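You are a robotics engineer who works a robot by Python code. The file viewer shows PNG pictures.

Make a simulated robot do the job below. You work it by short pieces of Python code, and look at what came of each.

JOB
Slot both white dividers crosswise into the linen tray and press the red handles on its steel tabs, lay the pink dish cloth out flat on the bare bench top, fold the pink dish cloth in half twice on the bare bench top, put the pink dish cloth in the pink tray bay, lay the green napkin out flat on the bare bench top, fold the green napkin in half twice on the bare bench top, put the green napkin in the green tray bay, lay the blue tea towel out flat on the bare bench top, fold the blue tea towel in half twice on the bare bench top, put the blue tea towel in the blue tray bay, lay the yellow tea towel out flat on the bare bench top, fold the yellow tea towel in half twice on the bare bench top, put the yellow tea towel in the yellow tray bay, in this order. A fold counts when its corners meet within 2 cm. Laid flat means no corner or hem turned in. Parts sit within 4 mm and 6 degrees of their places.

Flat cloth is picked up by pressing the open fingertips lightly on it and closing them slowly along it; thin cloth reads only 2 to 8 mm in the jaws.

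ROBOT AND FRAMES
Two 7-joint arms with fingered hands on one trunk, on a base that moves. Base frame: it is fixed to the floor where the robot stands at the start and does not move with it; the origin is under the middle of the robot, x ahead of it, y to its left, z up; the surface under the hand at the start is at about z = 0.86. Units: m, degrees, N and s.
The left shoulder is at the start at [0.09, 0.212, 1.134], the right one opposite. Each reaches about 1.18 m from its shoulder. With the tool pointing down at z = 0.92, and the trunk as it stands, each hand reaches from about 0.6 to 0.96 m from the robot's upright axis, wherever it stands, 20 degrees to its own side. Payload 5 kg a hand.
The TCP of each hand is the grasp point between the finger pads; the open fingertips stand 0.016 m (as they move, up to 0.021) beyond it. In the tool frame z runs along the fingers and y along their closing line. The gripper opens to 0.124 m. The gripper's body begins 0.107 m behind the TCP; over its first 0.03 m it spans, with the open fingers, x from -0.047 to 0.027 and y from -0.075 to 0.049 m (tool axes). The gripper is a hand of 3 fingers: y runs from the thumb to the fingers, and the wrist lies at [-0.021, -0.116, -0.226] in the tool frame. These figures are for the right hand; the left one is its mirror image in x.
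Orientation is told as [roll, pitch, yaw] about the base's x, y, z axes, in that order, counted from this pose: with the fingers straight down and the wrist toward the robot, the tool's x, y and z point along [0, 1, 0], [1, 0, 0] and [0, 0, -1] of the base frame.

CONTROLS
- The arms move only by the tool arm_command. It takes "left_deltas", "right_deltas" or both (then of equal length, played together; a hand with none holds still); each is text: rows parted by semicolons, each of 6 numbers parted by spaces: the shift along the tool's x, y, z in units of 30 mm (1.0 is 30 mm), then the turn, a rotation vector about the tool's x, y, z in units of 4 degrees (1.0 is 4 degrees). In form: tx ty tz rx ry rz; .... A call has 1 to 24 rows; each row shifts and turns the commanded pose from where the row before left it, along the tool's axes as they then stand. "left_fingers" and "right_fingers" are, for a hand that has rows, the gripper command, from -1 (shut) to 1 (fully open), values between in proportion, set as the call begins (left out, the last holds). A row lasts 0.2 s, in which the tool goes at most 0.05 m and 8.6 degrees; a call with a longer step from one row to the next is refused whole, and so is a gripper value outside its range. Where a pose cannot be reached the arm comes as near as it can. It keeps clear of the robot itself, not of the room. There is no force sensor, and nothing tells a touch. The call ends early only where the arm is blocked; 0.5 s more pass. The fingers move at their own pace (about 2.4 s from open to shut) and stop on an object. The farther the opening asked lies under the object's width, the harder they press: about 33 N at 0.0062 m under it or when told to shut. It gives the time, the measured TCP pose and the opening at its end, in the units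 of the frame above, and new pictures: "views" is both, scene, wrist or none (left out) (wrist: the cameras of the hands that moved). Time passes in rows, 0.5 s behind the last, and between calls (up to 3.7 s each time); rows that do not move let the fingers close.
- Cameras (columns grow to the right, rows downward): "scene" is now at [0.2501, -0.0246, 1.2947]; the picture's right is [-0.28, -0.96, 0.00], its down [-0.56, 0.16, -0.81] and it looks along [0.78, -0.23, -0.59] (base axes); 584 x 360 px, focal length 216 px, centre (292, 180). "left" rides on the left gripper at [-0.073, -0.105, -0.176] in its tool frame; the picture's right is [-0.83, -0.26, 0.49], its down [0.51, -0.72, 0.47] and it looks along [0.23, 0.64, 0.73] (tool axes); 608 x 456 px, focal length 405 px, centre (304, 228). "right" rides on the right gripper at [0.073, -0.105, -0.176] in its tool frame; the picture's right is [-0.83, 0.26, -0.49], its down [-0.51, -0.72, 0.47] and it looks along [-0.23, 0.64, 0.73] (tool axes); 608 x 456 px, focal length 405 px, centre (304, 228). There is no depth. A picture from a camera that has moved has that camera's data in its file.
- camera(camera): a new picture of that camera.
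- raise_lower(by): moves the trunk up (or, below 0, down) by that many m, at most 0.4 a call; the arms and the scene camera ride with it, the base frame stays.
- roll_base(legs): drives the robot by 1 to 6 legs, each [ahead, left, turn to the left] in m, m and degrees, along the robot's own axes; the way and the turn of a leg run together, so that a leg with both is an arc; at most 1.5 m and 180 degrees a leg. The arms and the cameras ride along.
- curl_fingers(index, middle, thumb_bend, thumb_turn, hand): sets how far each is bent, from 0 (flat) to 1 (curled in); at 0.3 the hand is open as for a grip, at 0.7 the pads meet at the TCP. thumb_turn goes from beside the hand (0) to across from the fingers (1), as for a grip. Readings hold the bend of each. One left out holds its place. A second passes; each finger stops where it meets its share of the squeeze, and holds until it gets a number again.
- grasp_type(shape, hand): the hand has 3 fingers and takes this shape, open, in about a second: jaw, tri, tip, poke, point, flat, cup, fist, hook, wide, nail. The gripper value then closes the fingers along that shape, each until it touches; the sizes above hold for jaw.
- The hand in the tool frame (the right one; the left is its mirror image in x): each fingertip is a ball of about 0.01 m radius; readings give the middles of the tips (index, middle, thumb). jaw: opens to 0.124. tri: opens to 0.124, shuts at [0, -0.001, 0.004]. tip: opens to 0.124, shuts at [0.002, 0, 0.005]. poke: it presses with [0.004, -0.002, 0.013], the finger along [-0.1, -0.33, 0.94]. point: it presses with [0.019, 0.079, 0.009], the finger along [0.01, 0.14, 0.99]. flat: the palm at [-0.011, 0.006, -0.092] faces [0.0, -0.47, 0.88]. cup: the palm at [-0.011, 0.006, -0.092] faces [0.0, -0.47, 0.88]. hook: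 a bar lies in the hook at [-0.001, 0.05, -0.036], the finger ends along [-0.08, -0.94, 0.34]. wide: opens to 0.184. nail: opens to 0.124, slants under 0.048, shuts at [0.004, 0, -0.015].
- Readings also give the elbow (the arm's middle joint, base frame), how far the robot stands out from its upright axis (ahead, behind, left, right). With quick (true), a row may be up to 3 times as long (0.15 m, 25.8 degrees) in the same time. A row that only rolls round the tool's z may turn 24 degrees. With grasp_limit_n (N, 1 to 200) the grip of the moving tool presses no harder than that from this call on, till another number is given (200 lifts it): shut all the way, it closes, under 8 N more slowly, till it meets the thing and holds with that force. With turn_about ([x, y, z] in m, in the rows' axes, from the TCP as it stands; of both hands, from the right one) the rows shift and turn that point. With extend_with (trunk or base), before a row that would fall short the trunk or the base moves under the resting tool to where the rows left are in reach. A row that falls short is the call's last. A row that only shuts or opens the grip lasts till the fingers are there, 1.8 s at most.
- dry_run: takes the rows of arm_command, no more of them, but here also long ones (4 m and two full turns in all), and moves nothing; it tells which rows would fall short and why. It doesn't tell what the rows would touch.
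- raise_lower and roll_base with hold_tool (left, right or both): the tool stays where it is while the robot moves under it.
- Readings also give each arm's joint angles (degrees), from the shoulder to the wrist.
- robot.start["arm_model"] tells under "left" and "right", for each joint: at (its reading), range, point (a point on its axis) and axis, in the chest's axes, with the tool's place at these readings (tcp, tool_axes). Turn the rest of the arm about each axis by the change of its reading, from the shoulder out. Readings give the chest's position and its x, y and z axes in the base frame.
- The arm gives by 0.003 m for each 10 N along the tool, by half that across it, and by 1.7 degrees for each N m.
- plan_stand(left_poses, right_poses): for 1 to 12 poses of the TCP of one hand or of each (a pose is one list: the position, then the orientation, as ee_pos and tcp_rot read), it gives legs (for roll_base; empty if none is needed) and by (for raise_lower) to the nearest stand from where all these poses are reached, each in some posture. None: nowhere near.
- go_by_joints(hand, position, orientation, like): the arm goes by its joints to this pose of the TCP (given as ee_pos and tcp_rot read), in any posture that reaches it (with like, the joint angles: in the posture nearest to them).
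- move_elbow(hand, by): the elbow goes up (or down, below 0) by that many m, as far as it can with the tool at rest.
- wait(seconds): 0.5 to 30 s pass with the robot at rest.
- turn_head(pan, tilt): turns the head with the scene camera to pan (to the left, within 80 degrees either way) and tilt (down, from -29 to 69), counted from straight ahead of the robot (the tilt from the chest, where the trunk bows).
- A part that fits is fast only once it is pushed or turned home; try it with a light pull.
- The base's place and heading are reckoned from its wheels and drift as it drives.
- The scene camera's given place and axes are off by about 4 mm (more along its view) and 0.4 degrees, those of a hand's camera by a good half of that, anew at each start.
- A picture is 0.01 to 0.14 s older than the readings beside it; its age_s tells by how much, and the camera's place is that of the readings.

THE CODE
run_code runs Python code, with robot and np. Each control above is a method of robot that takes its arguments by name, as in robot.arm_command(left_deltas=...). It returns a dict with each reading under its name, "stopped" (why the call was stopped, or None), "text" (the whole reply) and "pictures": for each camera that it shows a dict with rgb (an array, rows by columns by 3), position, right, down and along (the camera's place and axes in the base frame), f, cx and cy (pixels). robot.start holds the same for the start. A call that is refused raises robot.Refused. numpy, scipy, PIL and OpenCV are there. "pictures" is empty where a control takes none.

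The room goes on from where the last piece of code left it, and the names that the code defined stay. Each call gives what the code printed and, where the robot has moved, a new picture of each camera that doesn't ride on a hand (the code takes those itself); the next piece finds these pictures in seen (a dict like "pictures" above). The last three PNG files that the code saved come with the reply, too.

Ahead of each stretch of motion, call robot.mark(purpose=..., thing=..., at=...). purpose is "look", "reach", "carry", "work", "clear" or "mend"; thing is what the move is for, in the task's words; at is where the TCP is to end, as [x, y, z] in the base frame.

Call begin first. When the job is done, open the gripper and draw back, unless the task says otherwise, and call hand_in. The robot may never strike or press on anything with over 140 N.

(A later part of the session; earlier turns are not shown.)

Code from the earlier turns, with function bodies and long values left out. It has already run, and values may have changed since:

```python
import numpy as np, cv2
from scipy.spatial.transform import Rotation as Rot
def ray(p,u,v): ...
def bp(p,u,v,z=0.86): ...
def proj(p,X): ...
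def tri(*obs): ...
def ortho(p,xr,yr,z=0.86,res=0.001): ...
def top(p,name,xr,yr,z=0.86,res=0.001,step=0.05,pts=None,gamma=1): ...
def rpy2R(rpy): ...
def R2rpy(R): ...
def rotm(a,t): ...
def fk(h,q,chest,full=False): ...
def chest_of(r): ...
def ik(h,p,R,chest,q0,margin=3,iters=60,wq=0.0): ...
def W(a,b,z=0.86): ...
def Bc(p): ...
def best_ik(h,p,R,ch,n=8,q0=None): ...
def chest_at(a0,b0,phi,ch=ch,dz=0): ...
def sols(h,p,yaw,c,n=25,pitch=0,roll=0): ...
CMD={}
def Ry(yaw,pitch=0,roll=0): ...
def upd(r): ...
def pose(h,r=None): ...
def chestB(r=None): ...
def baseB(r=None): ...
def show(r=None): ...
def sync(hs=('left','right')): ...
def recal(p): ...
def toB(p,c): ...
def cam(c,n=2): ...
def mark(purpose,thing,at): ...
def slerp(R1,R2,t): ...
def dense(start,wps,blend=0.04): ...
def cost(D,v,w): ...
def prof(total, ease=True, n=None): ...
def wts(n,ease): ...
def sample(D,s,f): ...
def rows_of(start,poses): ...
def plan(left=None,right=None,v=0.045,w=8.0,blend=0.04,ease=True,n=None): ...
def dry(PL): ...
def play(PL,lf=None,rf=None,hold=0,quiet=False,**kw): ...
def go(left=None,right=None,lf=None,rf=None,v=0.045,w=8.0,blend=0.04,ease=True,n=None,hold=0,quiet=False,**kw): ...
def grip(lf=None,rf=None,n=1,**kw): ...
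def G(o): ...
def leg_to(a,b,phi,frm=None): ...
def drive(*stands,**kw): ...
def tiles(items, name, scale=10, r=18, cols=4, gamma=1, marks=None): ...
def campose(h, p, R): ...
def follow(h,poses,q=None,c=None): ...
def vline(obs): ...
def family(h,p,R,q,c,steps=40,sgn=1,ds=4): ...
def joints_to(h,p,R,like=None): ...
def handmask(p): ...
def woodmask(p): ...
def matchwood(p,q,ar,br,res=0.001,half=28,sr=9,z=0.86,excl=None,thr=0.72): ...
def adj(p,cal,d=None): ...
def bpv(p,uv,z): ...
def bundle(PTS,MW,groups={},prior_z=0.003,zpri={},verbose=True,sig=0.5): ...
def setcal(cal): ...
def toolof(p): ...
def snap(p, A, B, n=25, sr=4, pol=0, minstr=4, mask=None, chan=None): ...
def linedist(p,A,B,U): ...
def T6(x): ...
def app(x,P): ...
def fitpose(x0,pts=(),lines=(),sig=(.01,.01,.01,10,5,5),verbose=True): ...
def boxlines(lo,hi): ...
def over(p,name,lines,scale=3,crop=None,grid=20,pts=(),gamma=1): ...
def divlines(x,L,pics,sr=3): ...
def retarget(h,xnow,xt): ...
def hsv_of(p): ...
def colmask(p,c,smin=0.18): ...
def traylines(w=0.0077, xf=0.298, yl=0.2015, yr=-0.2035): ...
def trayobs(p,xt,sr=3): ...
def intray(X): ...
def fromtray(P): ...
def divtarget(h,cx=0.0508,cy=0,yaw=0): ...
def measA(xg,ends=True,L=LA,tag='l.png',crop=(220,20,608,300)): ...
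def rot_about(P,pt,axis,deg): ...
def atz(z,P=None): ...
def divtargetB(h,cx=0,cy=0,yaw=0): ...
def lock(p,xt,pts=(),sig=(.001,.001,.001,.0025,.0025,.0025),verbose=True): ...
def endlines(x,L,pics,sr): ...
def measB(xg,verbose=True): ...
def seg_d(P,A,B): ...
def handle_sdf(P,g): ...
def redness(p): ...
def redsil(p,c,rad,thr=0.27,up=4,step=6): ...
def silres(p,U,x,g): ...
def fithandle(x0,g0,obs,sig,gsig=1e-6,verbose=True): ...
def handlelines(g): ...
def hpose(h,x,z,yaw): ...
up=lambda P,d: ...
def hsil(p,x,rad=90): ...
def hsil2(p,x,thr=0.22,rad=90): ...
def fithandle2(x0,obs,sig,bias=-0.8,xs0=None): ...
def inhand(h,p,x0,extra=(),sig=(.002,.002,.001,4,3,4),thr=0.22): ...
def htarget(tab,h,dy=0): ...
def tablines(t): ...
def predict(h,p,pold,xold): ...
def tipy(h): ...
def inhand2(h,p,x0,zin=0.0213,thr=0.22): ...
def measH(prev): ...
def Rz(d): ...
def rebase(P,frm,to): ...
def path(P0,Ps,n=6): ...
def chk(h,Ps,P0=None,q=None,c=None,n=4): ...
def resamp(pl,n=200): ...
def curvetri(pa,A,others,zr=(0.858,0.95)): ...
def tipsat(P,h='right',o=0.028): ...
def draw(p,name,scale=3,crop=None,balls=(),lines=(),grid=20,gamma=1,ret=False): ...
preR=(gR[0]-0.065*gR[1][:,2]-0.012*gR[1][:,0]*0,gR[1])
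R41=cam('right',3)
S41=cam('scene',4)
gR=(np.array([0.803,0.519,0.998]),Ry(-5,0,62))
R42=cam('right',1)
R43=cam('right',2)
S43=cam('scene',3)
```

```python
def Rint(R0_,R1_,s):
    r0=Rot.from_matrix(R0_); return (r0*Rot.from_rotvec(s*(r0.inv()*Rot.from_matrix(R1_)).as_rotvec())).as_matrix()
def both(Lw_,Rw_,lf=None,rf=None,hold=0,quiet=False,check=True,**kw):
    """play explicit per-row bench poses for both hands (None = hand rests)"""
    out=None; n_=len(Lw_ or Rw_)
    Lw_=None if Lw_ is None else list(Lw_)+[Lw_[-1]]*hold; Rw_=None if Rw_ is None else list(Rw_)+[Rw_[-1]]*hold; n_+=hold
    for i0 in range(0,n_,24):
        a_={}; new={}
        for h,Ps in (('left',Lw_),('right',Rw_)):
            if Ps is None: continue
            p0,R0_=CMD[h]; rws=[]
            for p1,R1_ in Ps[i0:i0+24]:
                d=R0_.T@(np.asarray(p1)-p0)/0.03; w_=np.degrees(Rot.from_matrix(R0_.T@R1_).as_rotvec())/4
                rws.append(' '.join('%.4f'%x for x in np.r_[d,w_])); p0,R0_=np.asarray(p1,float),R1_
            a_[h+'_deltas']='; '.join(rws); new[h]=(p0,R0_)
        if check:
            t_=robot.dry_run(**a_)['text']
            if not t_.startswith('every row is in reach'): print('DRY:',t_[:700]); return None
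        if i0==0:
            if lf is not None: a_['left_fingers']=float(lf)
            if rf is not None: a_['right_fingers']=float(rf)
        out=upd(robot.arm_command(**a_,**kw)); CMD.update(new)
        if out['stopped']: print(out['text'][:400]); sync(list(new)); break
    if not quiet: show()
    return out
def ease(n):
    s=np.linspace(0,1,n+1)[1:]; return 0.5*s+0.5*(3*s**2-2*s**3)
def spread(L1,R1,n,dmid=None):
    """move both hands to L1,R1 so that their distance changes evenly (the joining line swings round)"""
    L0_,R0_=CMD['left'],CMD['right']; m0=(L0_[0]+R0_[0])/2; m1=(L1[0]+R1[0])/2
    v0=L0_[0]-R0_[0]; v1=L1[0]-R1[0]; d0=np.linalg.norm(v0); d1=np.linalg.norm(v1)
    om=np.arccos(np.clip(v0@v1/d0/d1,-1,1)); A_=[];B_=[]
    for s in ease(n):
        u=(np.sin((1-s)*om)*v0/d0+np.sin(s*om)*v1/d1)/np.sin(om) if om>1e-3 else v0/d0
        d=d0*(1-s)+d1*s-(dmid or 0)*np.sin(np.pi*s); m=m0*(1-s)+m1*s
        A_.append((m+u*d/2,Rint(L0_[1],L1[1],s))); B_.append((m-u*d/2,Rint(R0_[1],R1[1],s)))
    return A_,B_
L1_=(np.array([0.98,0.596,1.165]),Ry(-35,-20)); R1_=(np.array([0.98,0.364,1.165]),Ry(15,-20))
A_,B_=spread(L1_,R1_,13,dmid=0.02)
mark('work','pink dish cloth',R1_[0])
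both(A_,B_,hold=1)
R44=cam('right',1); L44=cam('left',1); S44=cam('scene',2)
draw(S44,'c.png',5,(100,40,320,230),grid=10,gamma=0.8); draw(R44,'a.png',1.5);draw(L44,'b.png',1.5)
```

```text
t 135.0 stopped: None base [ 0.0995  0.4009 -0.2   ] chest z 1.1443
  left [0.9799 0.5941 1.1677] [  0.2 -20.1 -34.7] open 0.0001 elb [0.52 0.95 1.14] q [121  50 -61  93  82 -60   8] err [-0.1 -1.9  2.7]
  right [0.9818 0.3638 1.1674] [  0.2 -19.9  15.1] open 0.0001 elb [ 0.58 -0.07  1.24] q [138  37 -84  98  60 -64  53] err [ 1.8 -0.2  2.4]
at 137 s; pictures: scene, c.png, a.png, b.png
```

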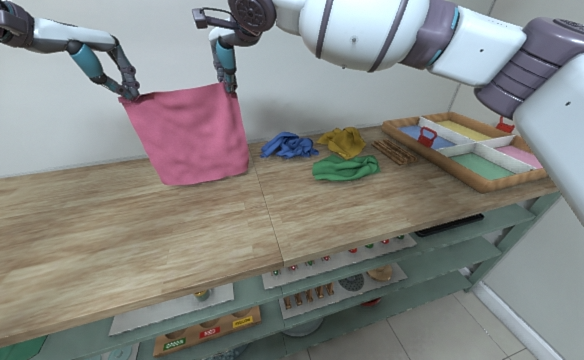

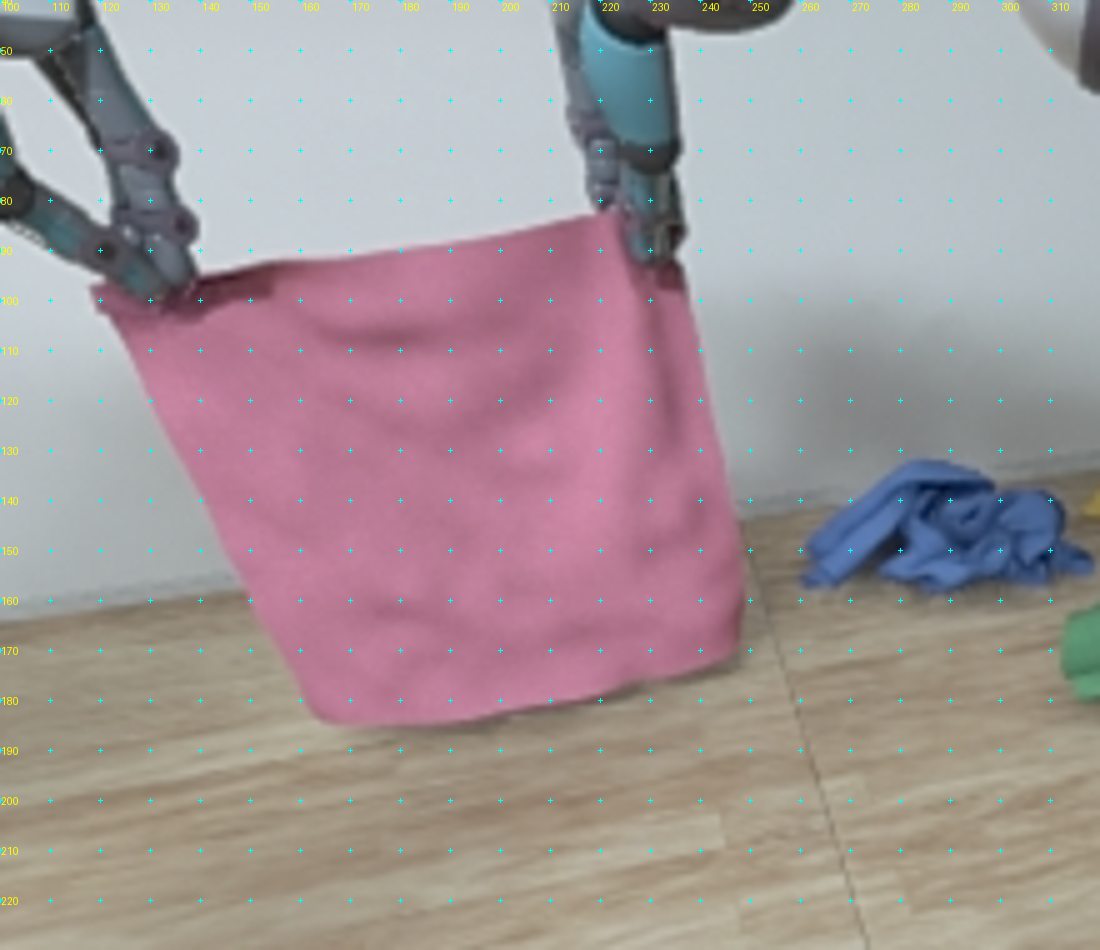

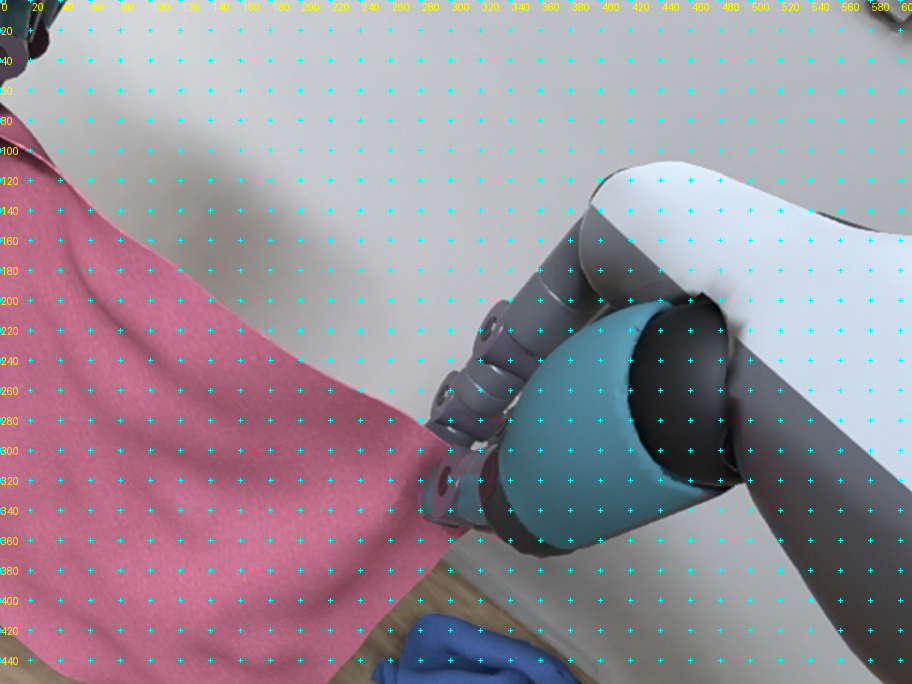

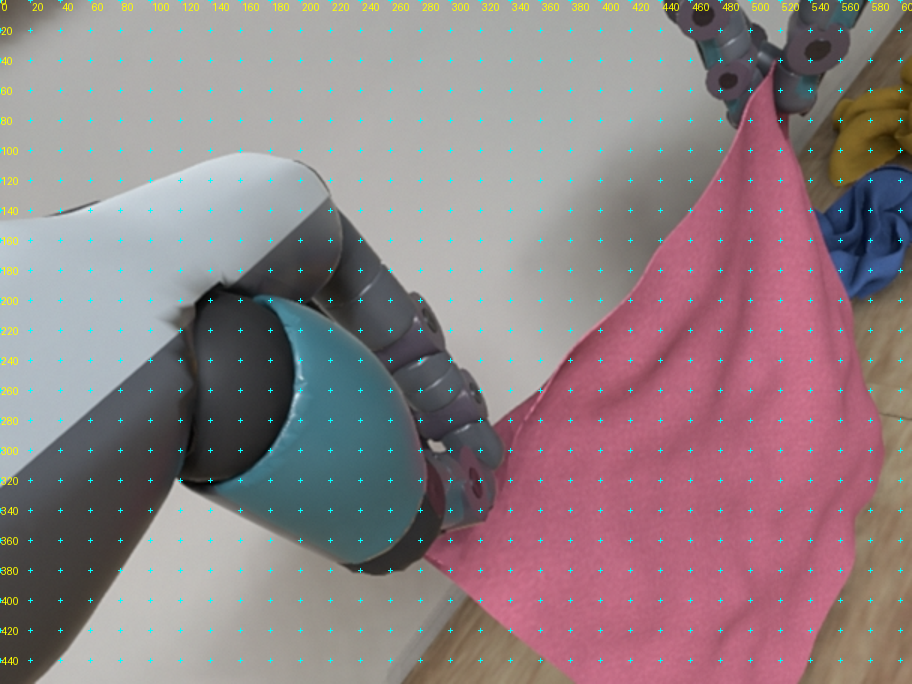

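```python
S44=cam('scene',6)
def onplane(p,u,v,n,d):
    o=p['position']; r_=bp(p,u,v,0.0)-o; return o+r_*(d-o@np.array(n))/(r_@np.array(n))
for uv in [(163,184),(190,184),(220,178),(246,171),(118,97),(236,93)]:
    print(uv,np.round(onplane(S44,*uv,(1,0,0),0.985),3),np.round(bp(S44,*uv,0.86),3))
draw(S44,'c.png',10,(145,135,265,200),grid=10,gamma=0.8)
```

```text
(163, 184) [0.985 0.612 0.893] [1.036 0.631 0.86 ]
(190, 184) [0.985 0.537 0.876] [1.009 0.543 0.86 ]
(220, 178) [0.985 0.442 0.88 ] [1.015 0.445 0.86 ]
(246, 171) [0.985 0.354 0.89 ] [1.032 0.352 0.86 ]
(118, 97) [0.985 0.624 1.158] [2.324 1.146 0.86 ]
(236, 93) [0.985 0.347 1.144] [2.156 0.294 0.86 ]
at 137 s; pictures: c.png
```

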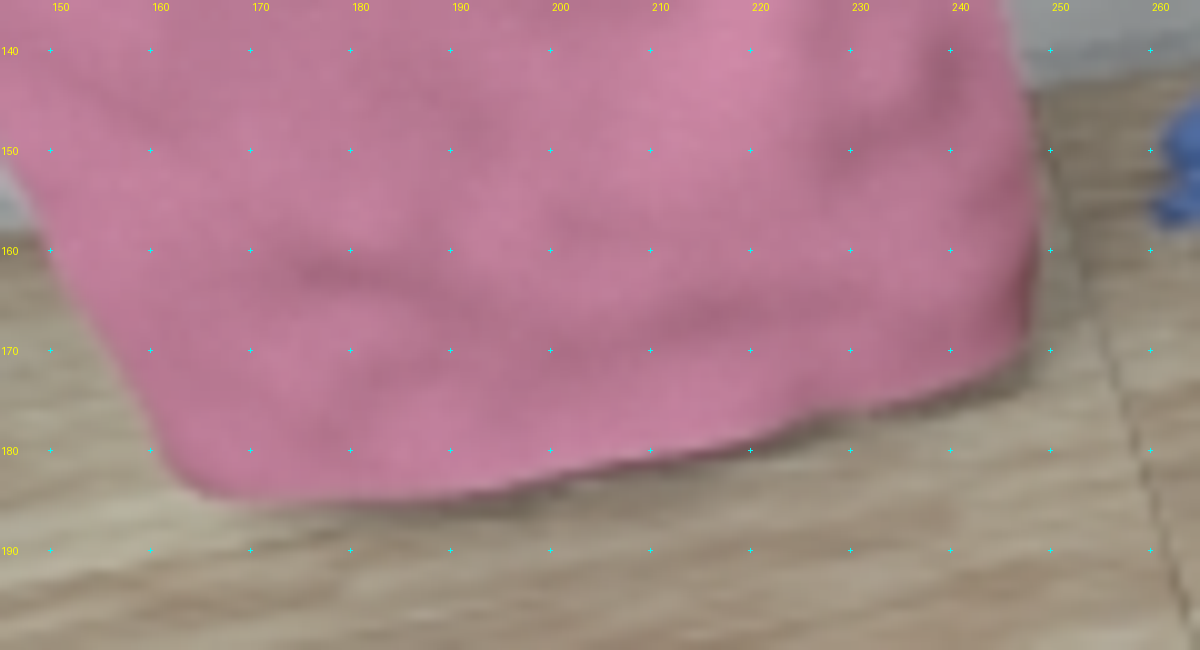

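```python
mark('work','pink dish cloth',[0.742,0.364,0.886])
Lp_=[(np.array([0.93,0.597,1.115]),Ry(-37,-20)),(np.array([0.815,0.598,0.975]),Ry(-42,-12)),(np.array([0.752,0.598,0.905]),Ry(-45,-4)),(np.array([0.748,0.598,0.880]),Ry(-45,0))]
Rp_=[(np.array([0.93,0.363,1.115]),Ry(15,-20)),(np.array([0.81,0.362,0.975]),Ry(15,-20)),(np.array([0.745,0.362,0.908]),Ry(15,-20)),(np.array([0.739,0.362,0.886]),Ry(15,-20))]
PL=plan(left=Lp_,right=Rp_,v=0.026,blend=0.03)
t_=dry(PL)['text']; print(t_[:200])
if t_.startswith('every'):
    play(PL)
    R45=cam('right',3); L45=cam('left',3); S45=cam('scene',4)
    draw(S45,'c.png',5,(90,130,320,280),grid=10,gamma=0.8); draw(R45,'a.png',1.7);draw(L45,'b.png',1.7)
```

```text
every row is in reach
left fingertips at the last pose, as now bent (base frame): [[0.872, 0.375, 0.876], [0.892, 0.388, 0.877], [0.874, 0.389, 0.878]]
right fingertips at the last pose, as now bent (
t 140.7 stopped: None base [ 0.0996  0.4009 -0.2   ] chest z 1.1423
  left [0.7487 0.5957 0.8813] [  0.1  -0.3 -44.8] open 0.0001 elb [0.4  1.04 1.07] q [105  67 -71 124  77 -58  13] err [ 0.7 -2.3  1.3]
  right [0.7403 0.3624 0.8886] [  0.1 -20.   15. ] open 0.0001 elb [ 0.53 -0.15  1.09] q [118  49 -95 138  24 -76  85] err [1.3 0.4 2.6]
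at 141 s; pictures: scene, c.png, a.png, b.png
```

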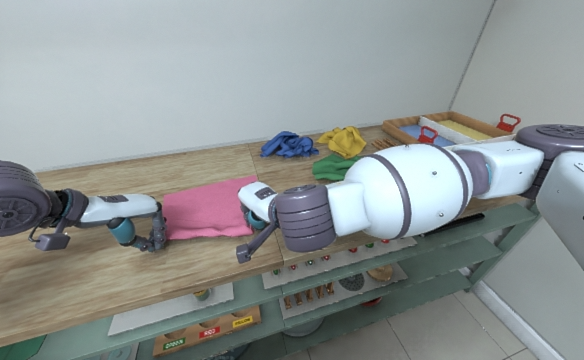

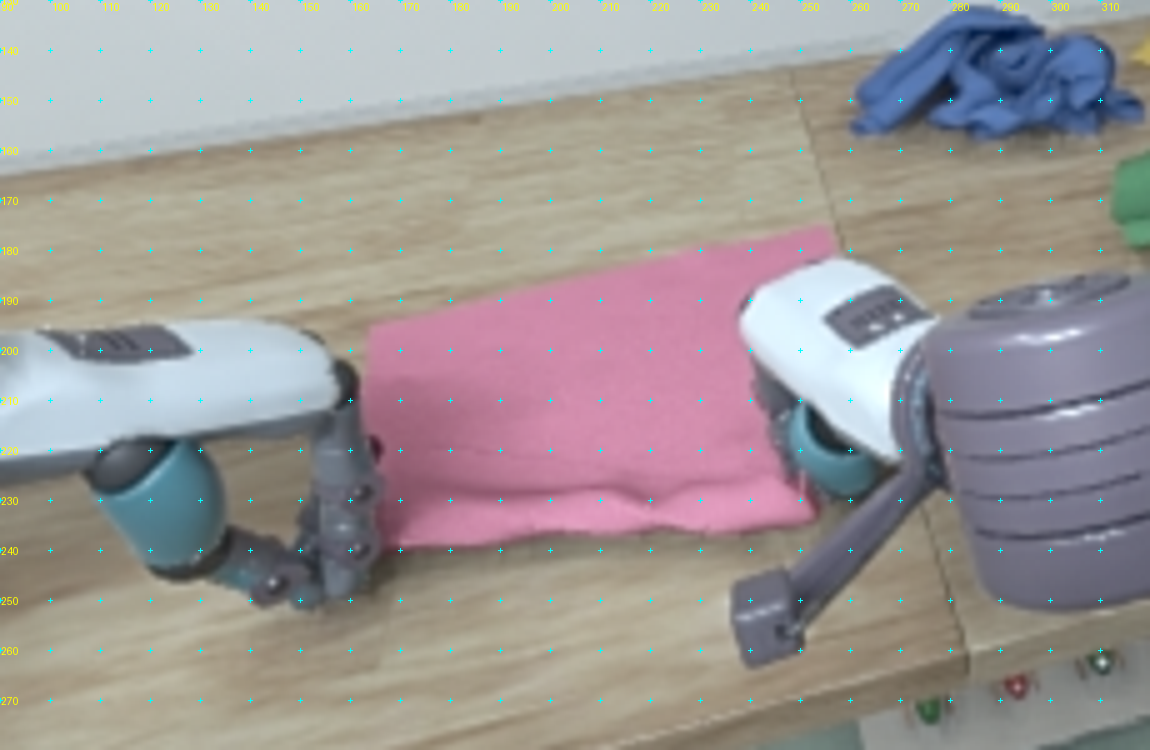

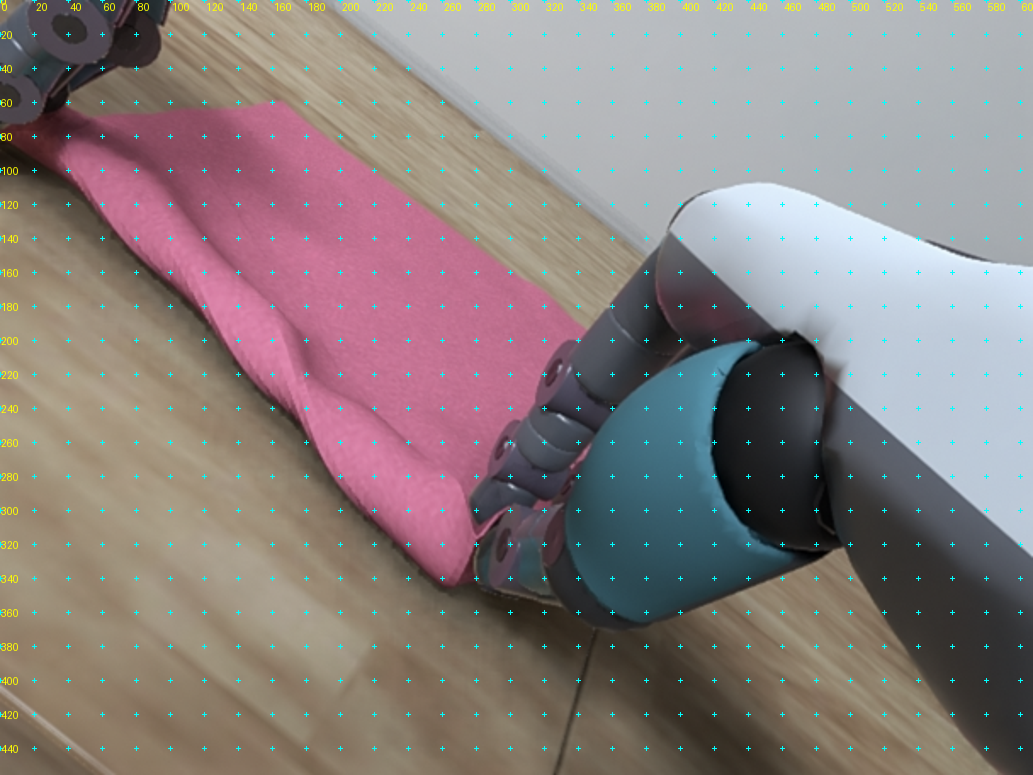

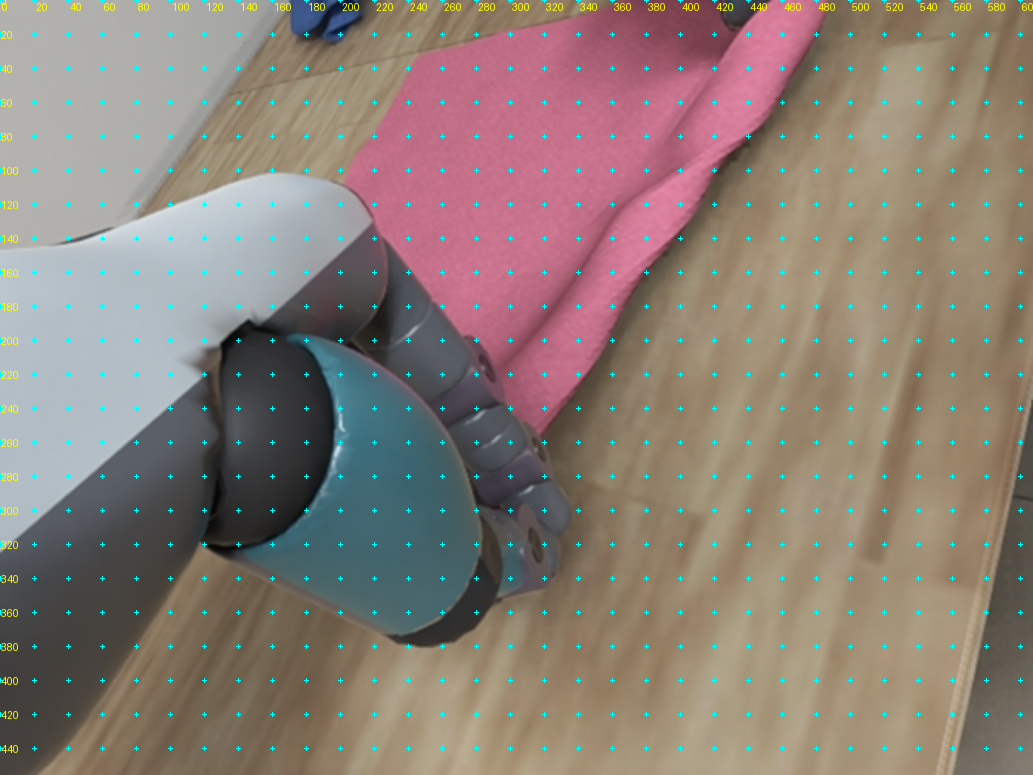

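```python
R45=cam('right',6); L45=cam('left',6)
draw(R45,'a.png',4,(0,30,310,360),gamma=0.8);draw(L45,'b.png',4,(230,0,500,330),gamma=0.8)
top(S45,'c.png',(0.66,1.06),(0.28,0.68),z=0.862,res=0.0004)
```

```text
at 141 s; pictures: a.png, b.png, c.png
```

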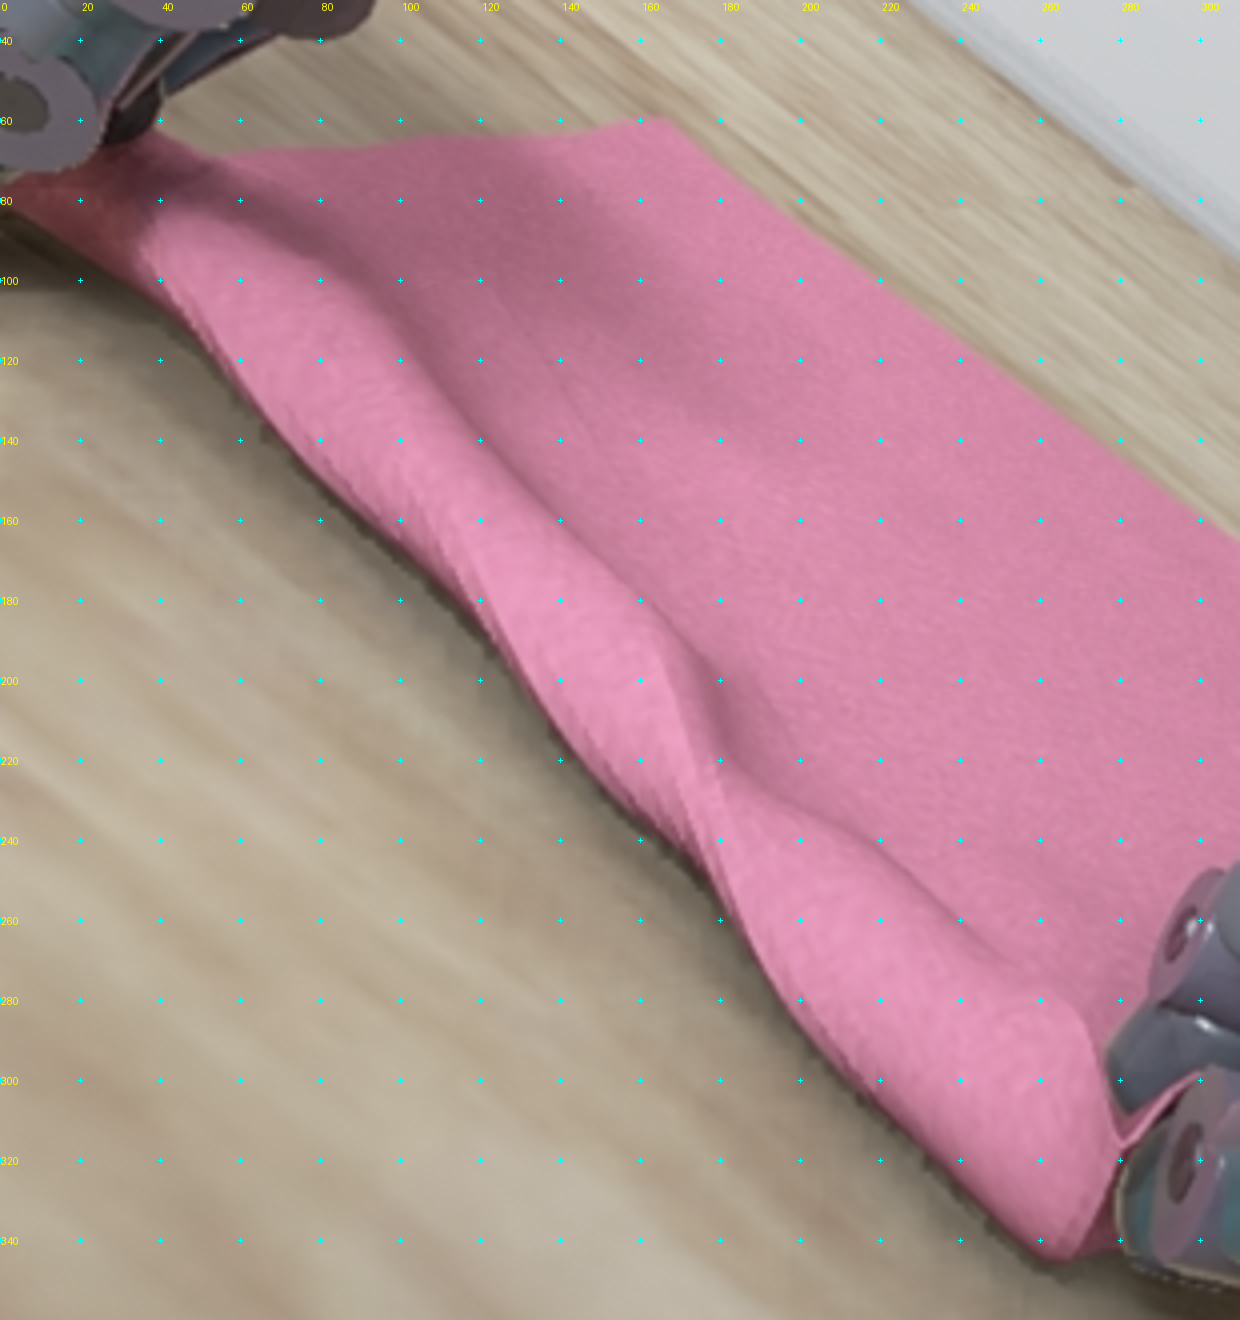

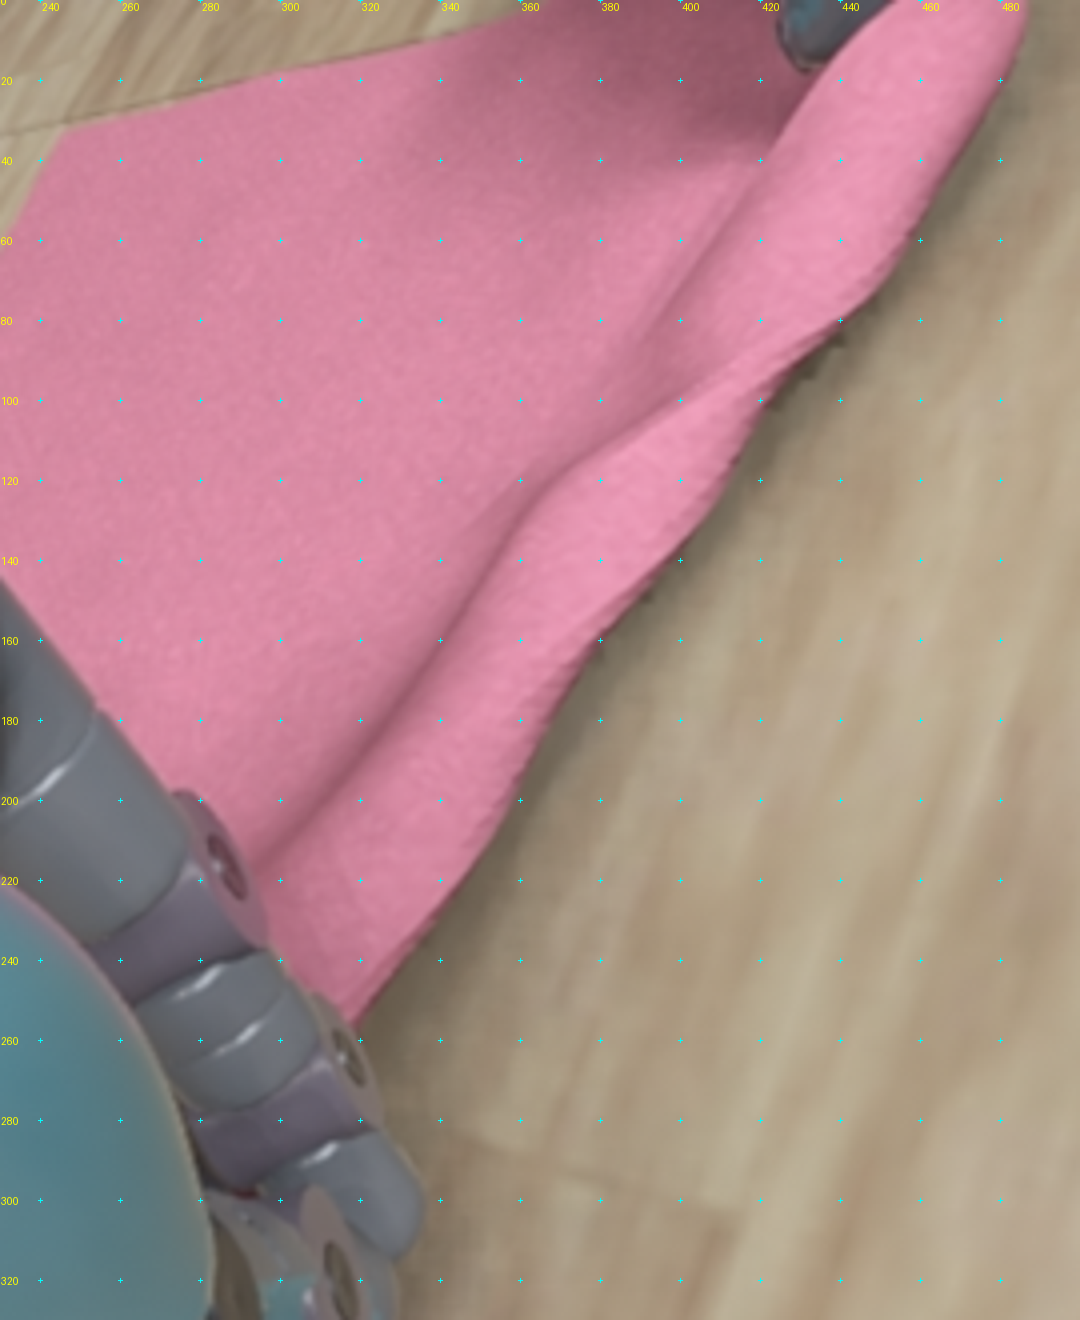

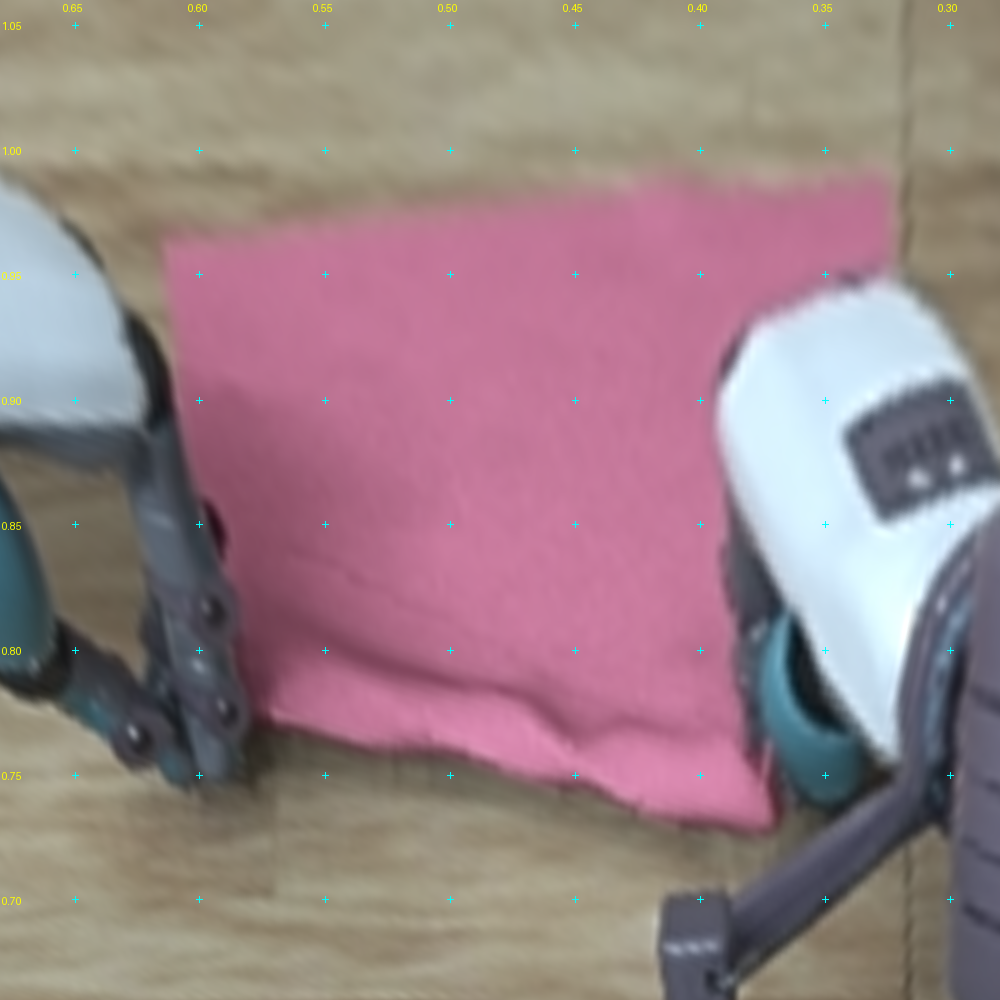

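```python
mark('work','pink dish cloth',[0.705,0.362,0.905])
go(left=[(np.array([0.71,0.598,0.915]),Ry(-45,0))],right=[(np.array([0.705,0.360,0.912]),Ry(20,-8))],v=0.015)
R46=cam('right',3); L46=cam('left',3); S46=cam('scene',4)
draw(S46,'c.png',5,(90,150,320,290),grid=10,gamma=0.8); draw(R46,'a.png',1.7);draw(L46,'b.png',1.7)
```

```text
t 142.4 stopped: None base [ 0.0996  0.4009 -0.2   ] chest z 1.1408
  left [0.7088 0.5961 0.9158] [  0.    0.  -44.9] open 0.0001 elb [0.38 1.05 1.08] q [107  70 -69 130  79 -62  16] err [-1.2 -1.9  0.8]
  right [0.7045 0.3607 0.9124] [ 0.1 -7.8 19.9] open 0.0001 elb [ 0.53 -0.15  1.14] q [125  49 -93 138  46 -74  76] err [-0.5  0.7  0.4]
at 142 s; pictures: scene, c.png, a.png, b.png
```

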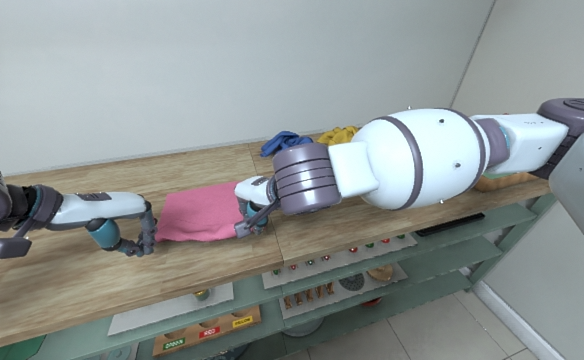

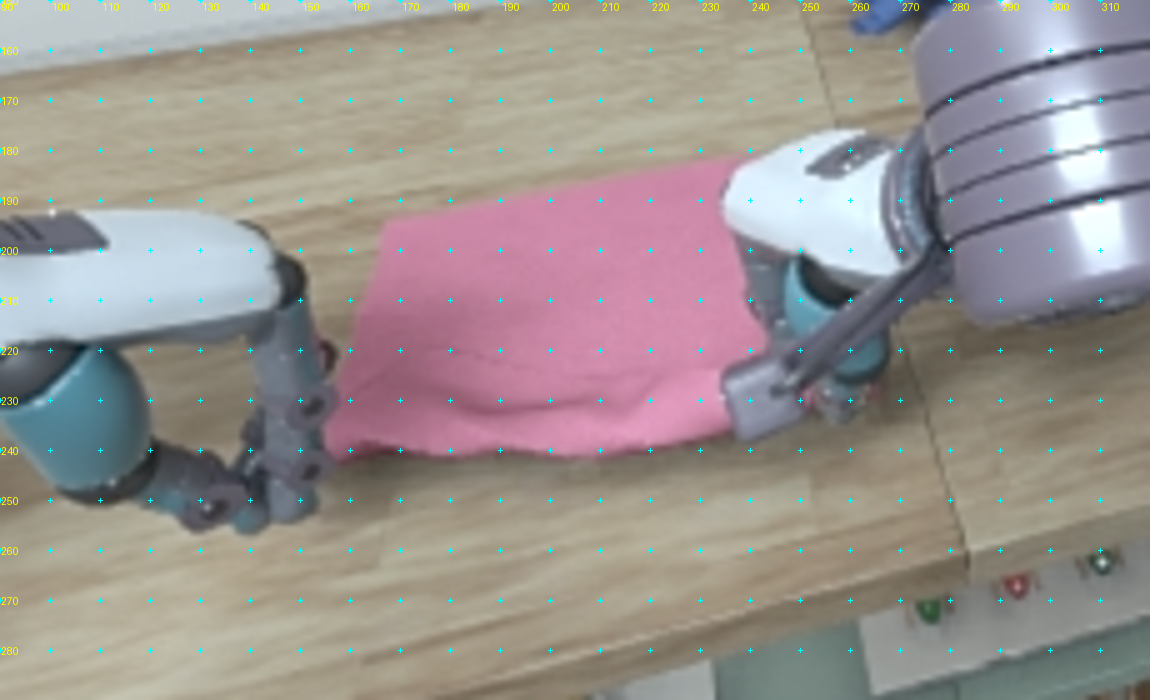

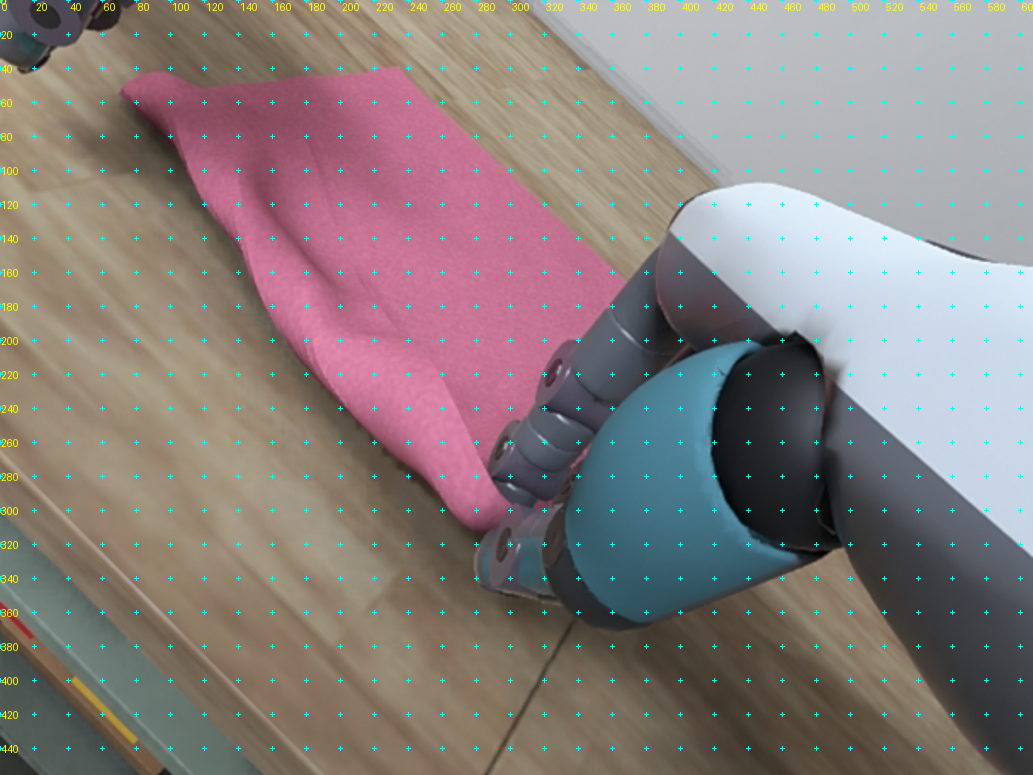

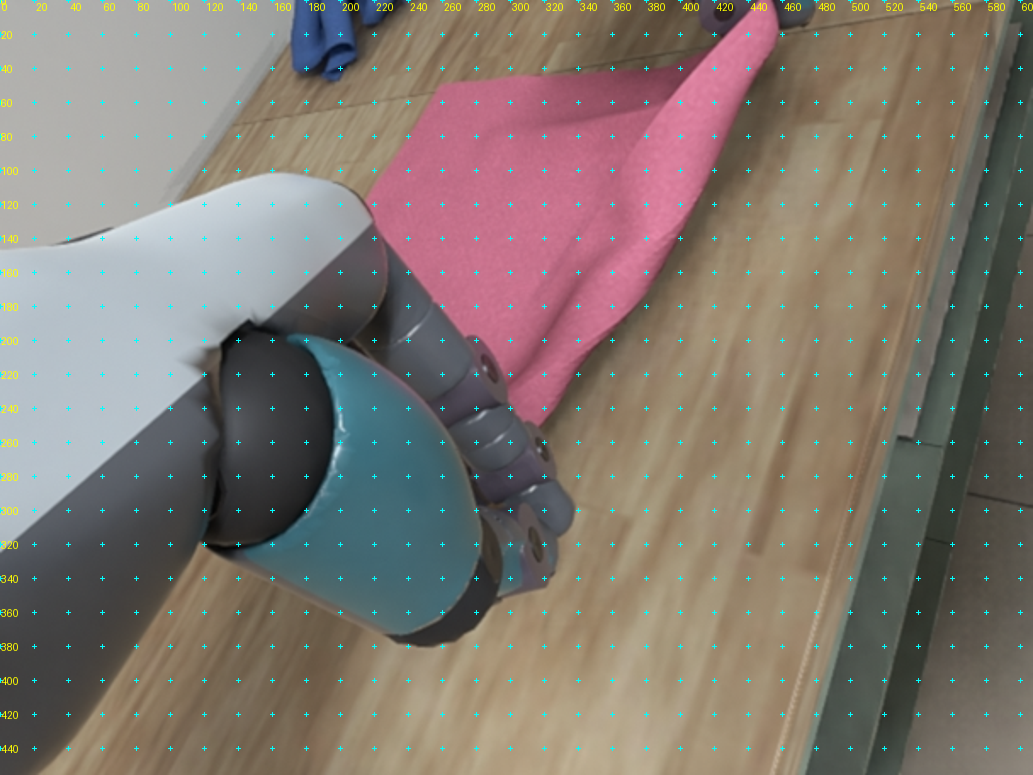

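```python
HR=(np.array([0.86,0.37,1.23]),Ry(10,-25,15))
HL=(np.array([0.82,0.62,1.05]),Ry(-10,0,-42))
mark('mend','pink dish cloth',HR[0])
PL=plan(right=[(np.array([0.77,0.36,1.10]),Ry(15,-15,8)),HR],left=[(np.array([0.74,0.68,1.0]),Ry(-30,0,-15)),HL],v=0.028,w=6,blend=0.06)
t_=dry(PL)['text']; print(t_[:100])
if t_.startswith('every'):
    play(PL,lf=G(0.04),hold=2)
```

```text
every row is in reach
left fingertips at the last pose, as now bent (base frame): [[0.951, 0.376, 1.
t 146.2 stopped: None base [ 0.0996  0.4008 -0.2   ] chest z 1.1431
  left [0.8185 0.6203 1.0495] [-42.   0. -10.] open 0.0388 elb [0.38 1.05 1.1 ] q [108  70 -62 111 102 -52  41] err [-1.5  0.3 -0.5]
  right [0.8583 0.3696 1.2277] [ 15.3 -25.1   9.9] open 0.0001 elb [ 0.53 -0.13  1.23] q [139  46 -76 116  61 -65  70] err [-1.7 -0.4 -2.3]
at 146 s; pictures: scene
```

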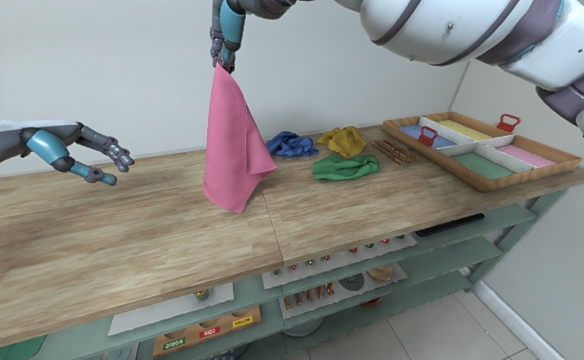

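```python
L47=cam('left',3); S47=cam('scene',5)
draw(L47,'a.png',3,(280,0,608,340),gamma=0.7); draw(S47,'c.png',6,(170,50,310,220),grid=10,gamma=0.8)
```

```text
at 151 s; pictures: a.png, c.png
```

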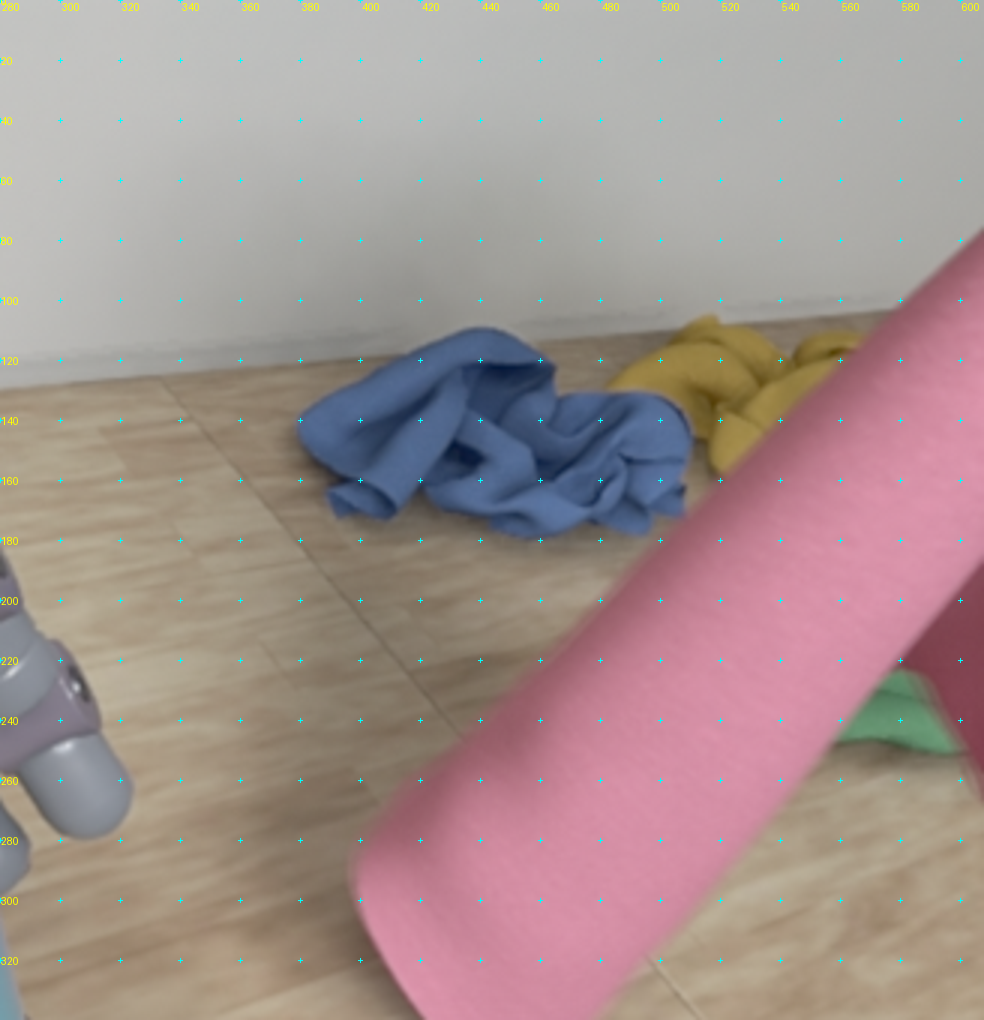

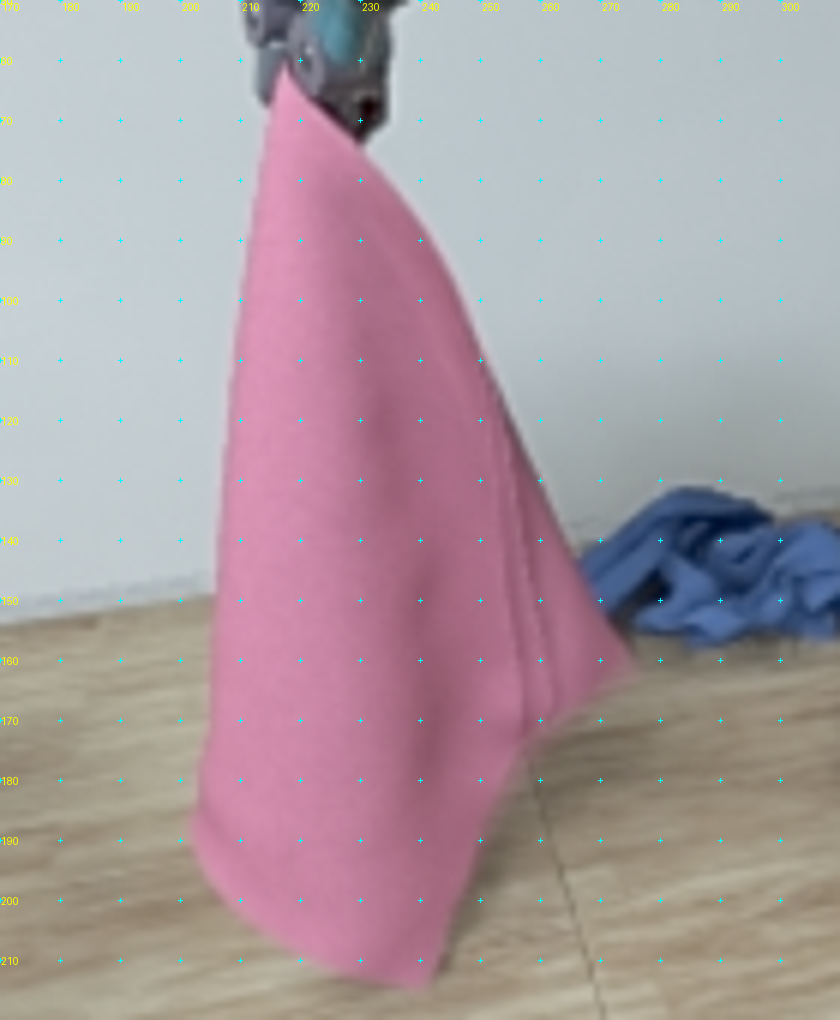

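```python
L47=cam('left',2); S47=cam('scene',3); R47=cam('right',2)
draw(L47,'a.png',2,gamma=0.7); draw(R47,'b.png',2,gamma=0.7); draw(S47,'c.png',6,(170,50,310,220),grid=10,gamma=0.8)
```

```text
at 151 s; pictures: a.png, b.png, c.png
```

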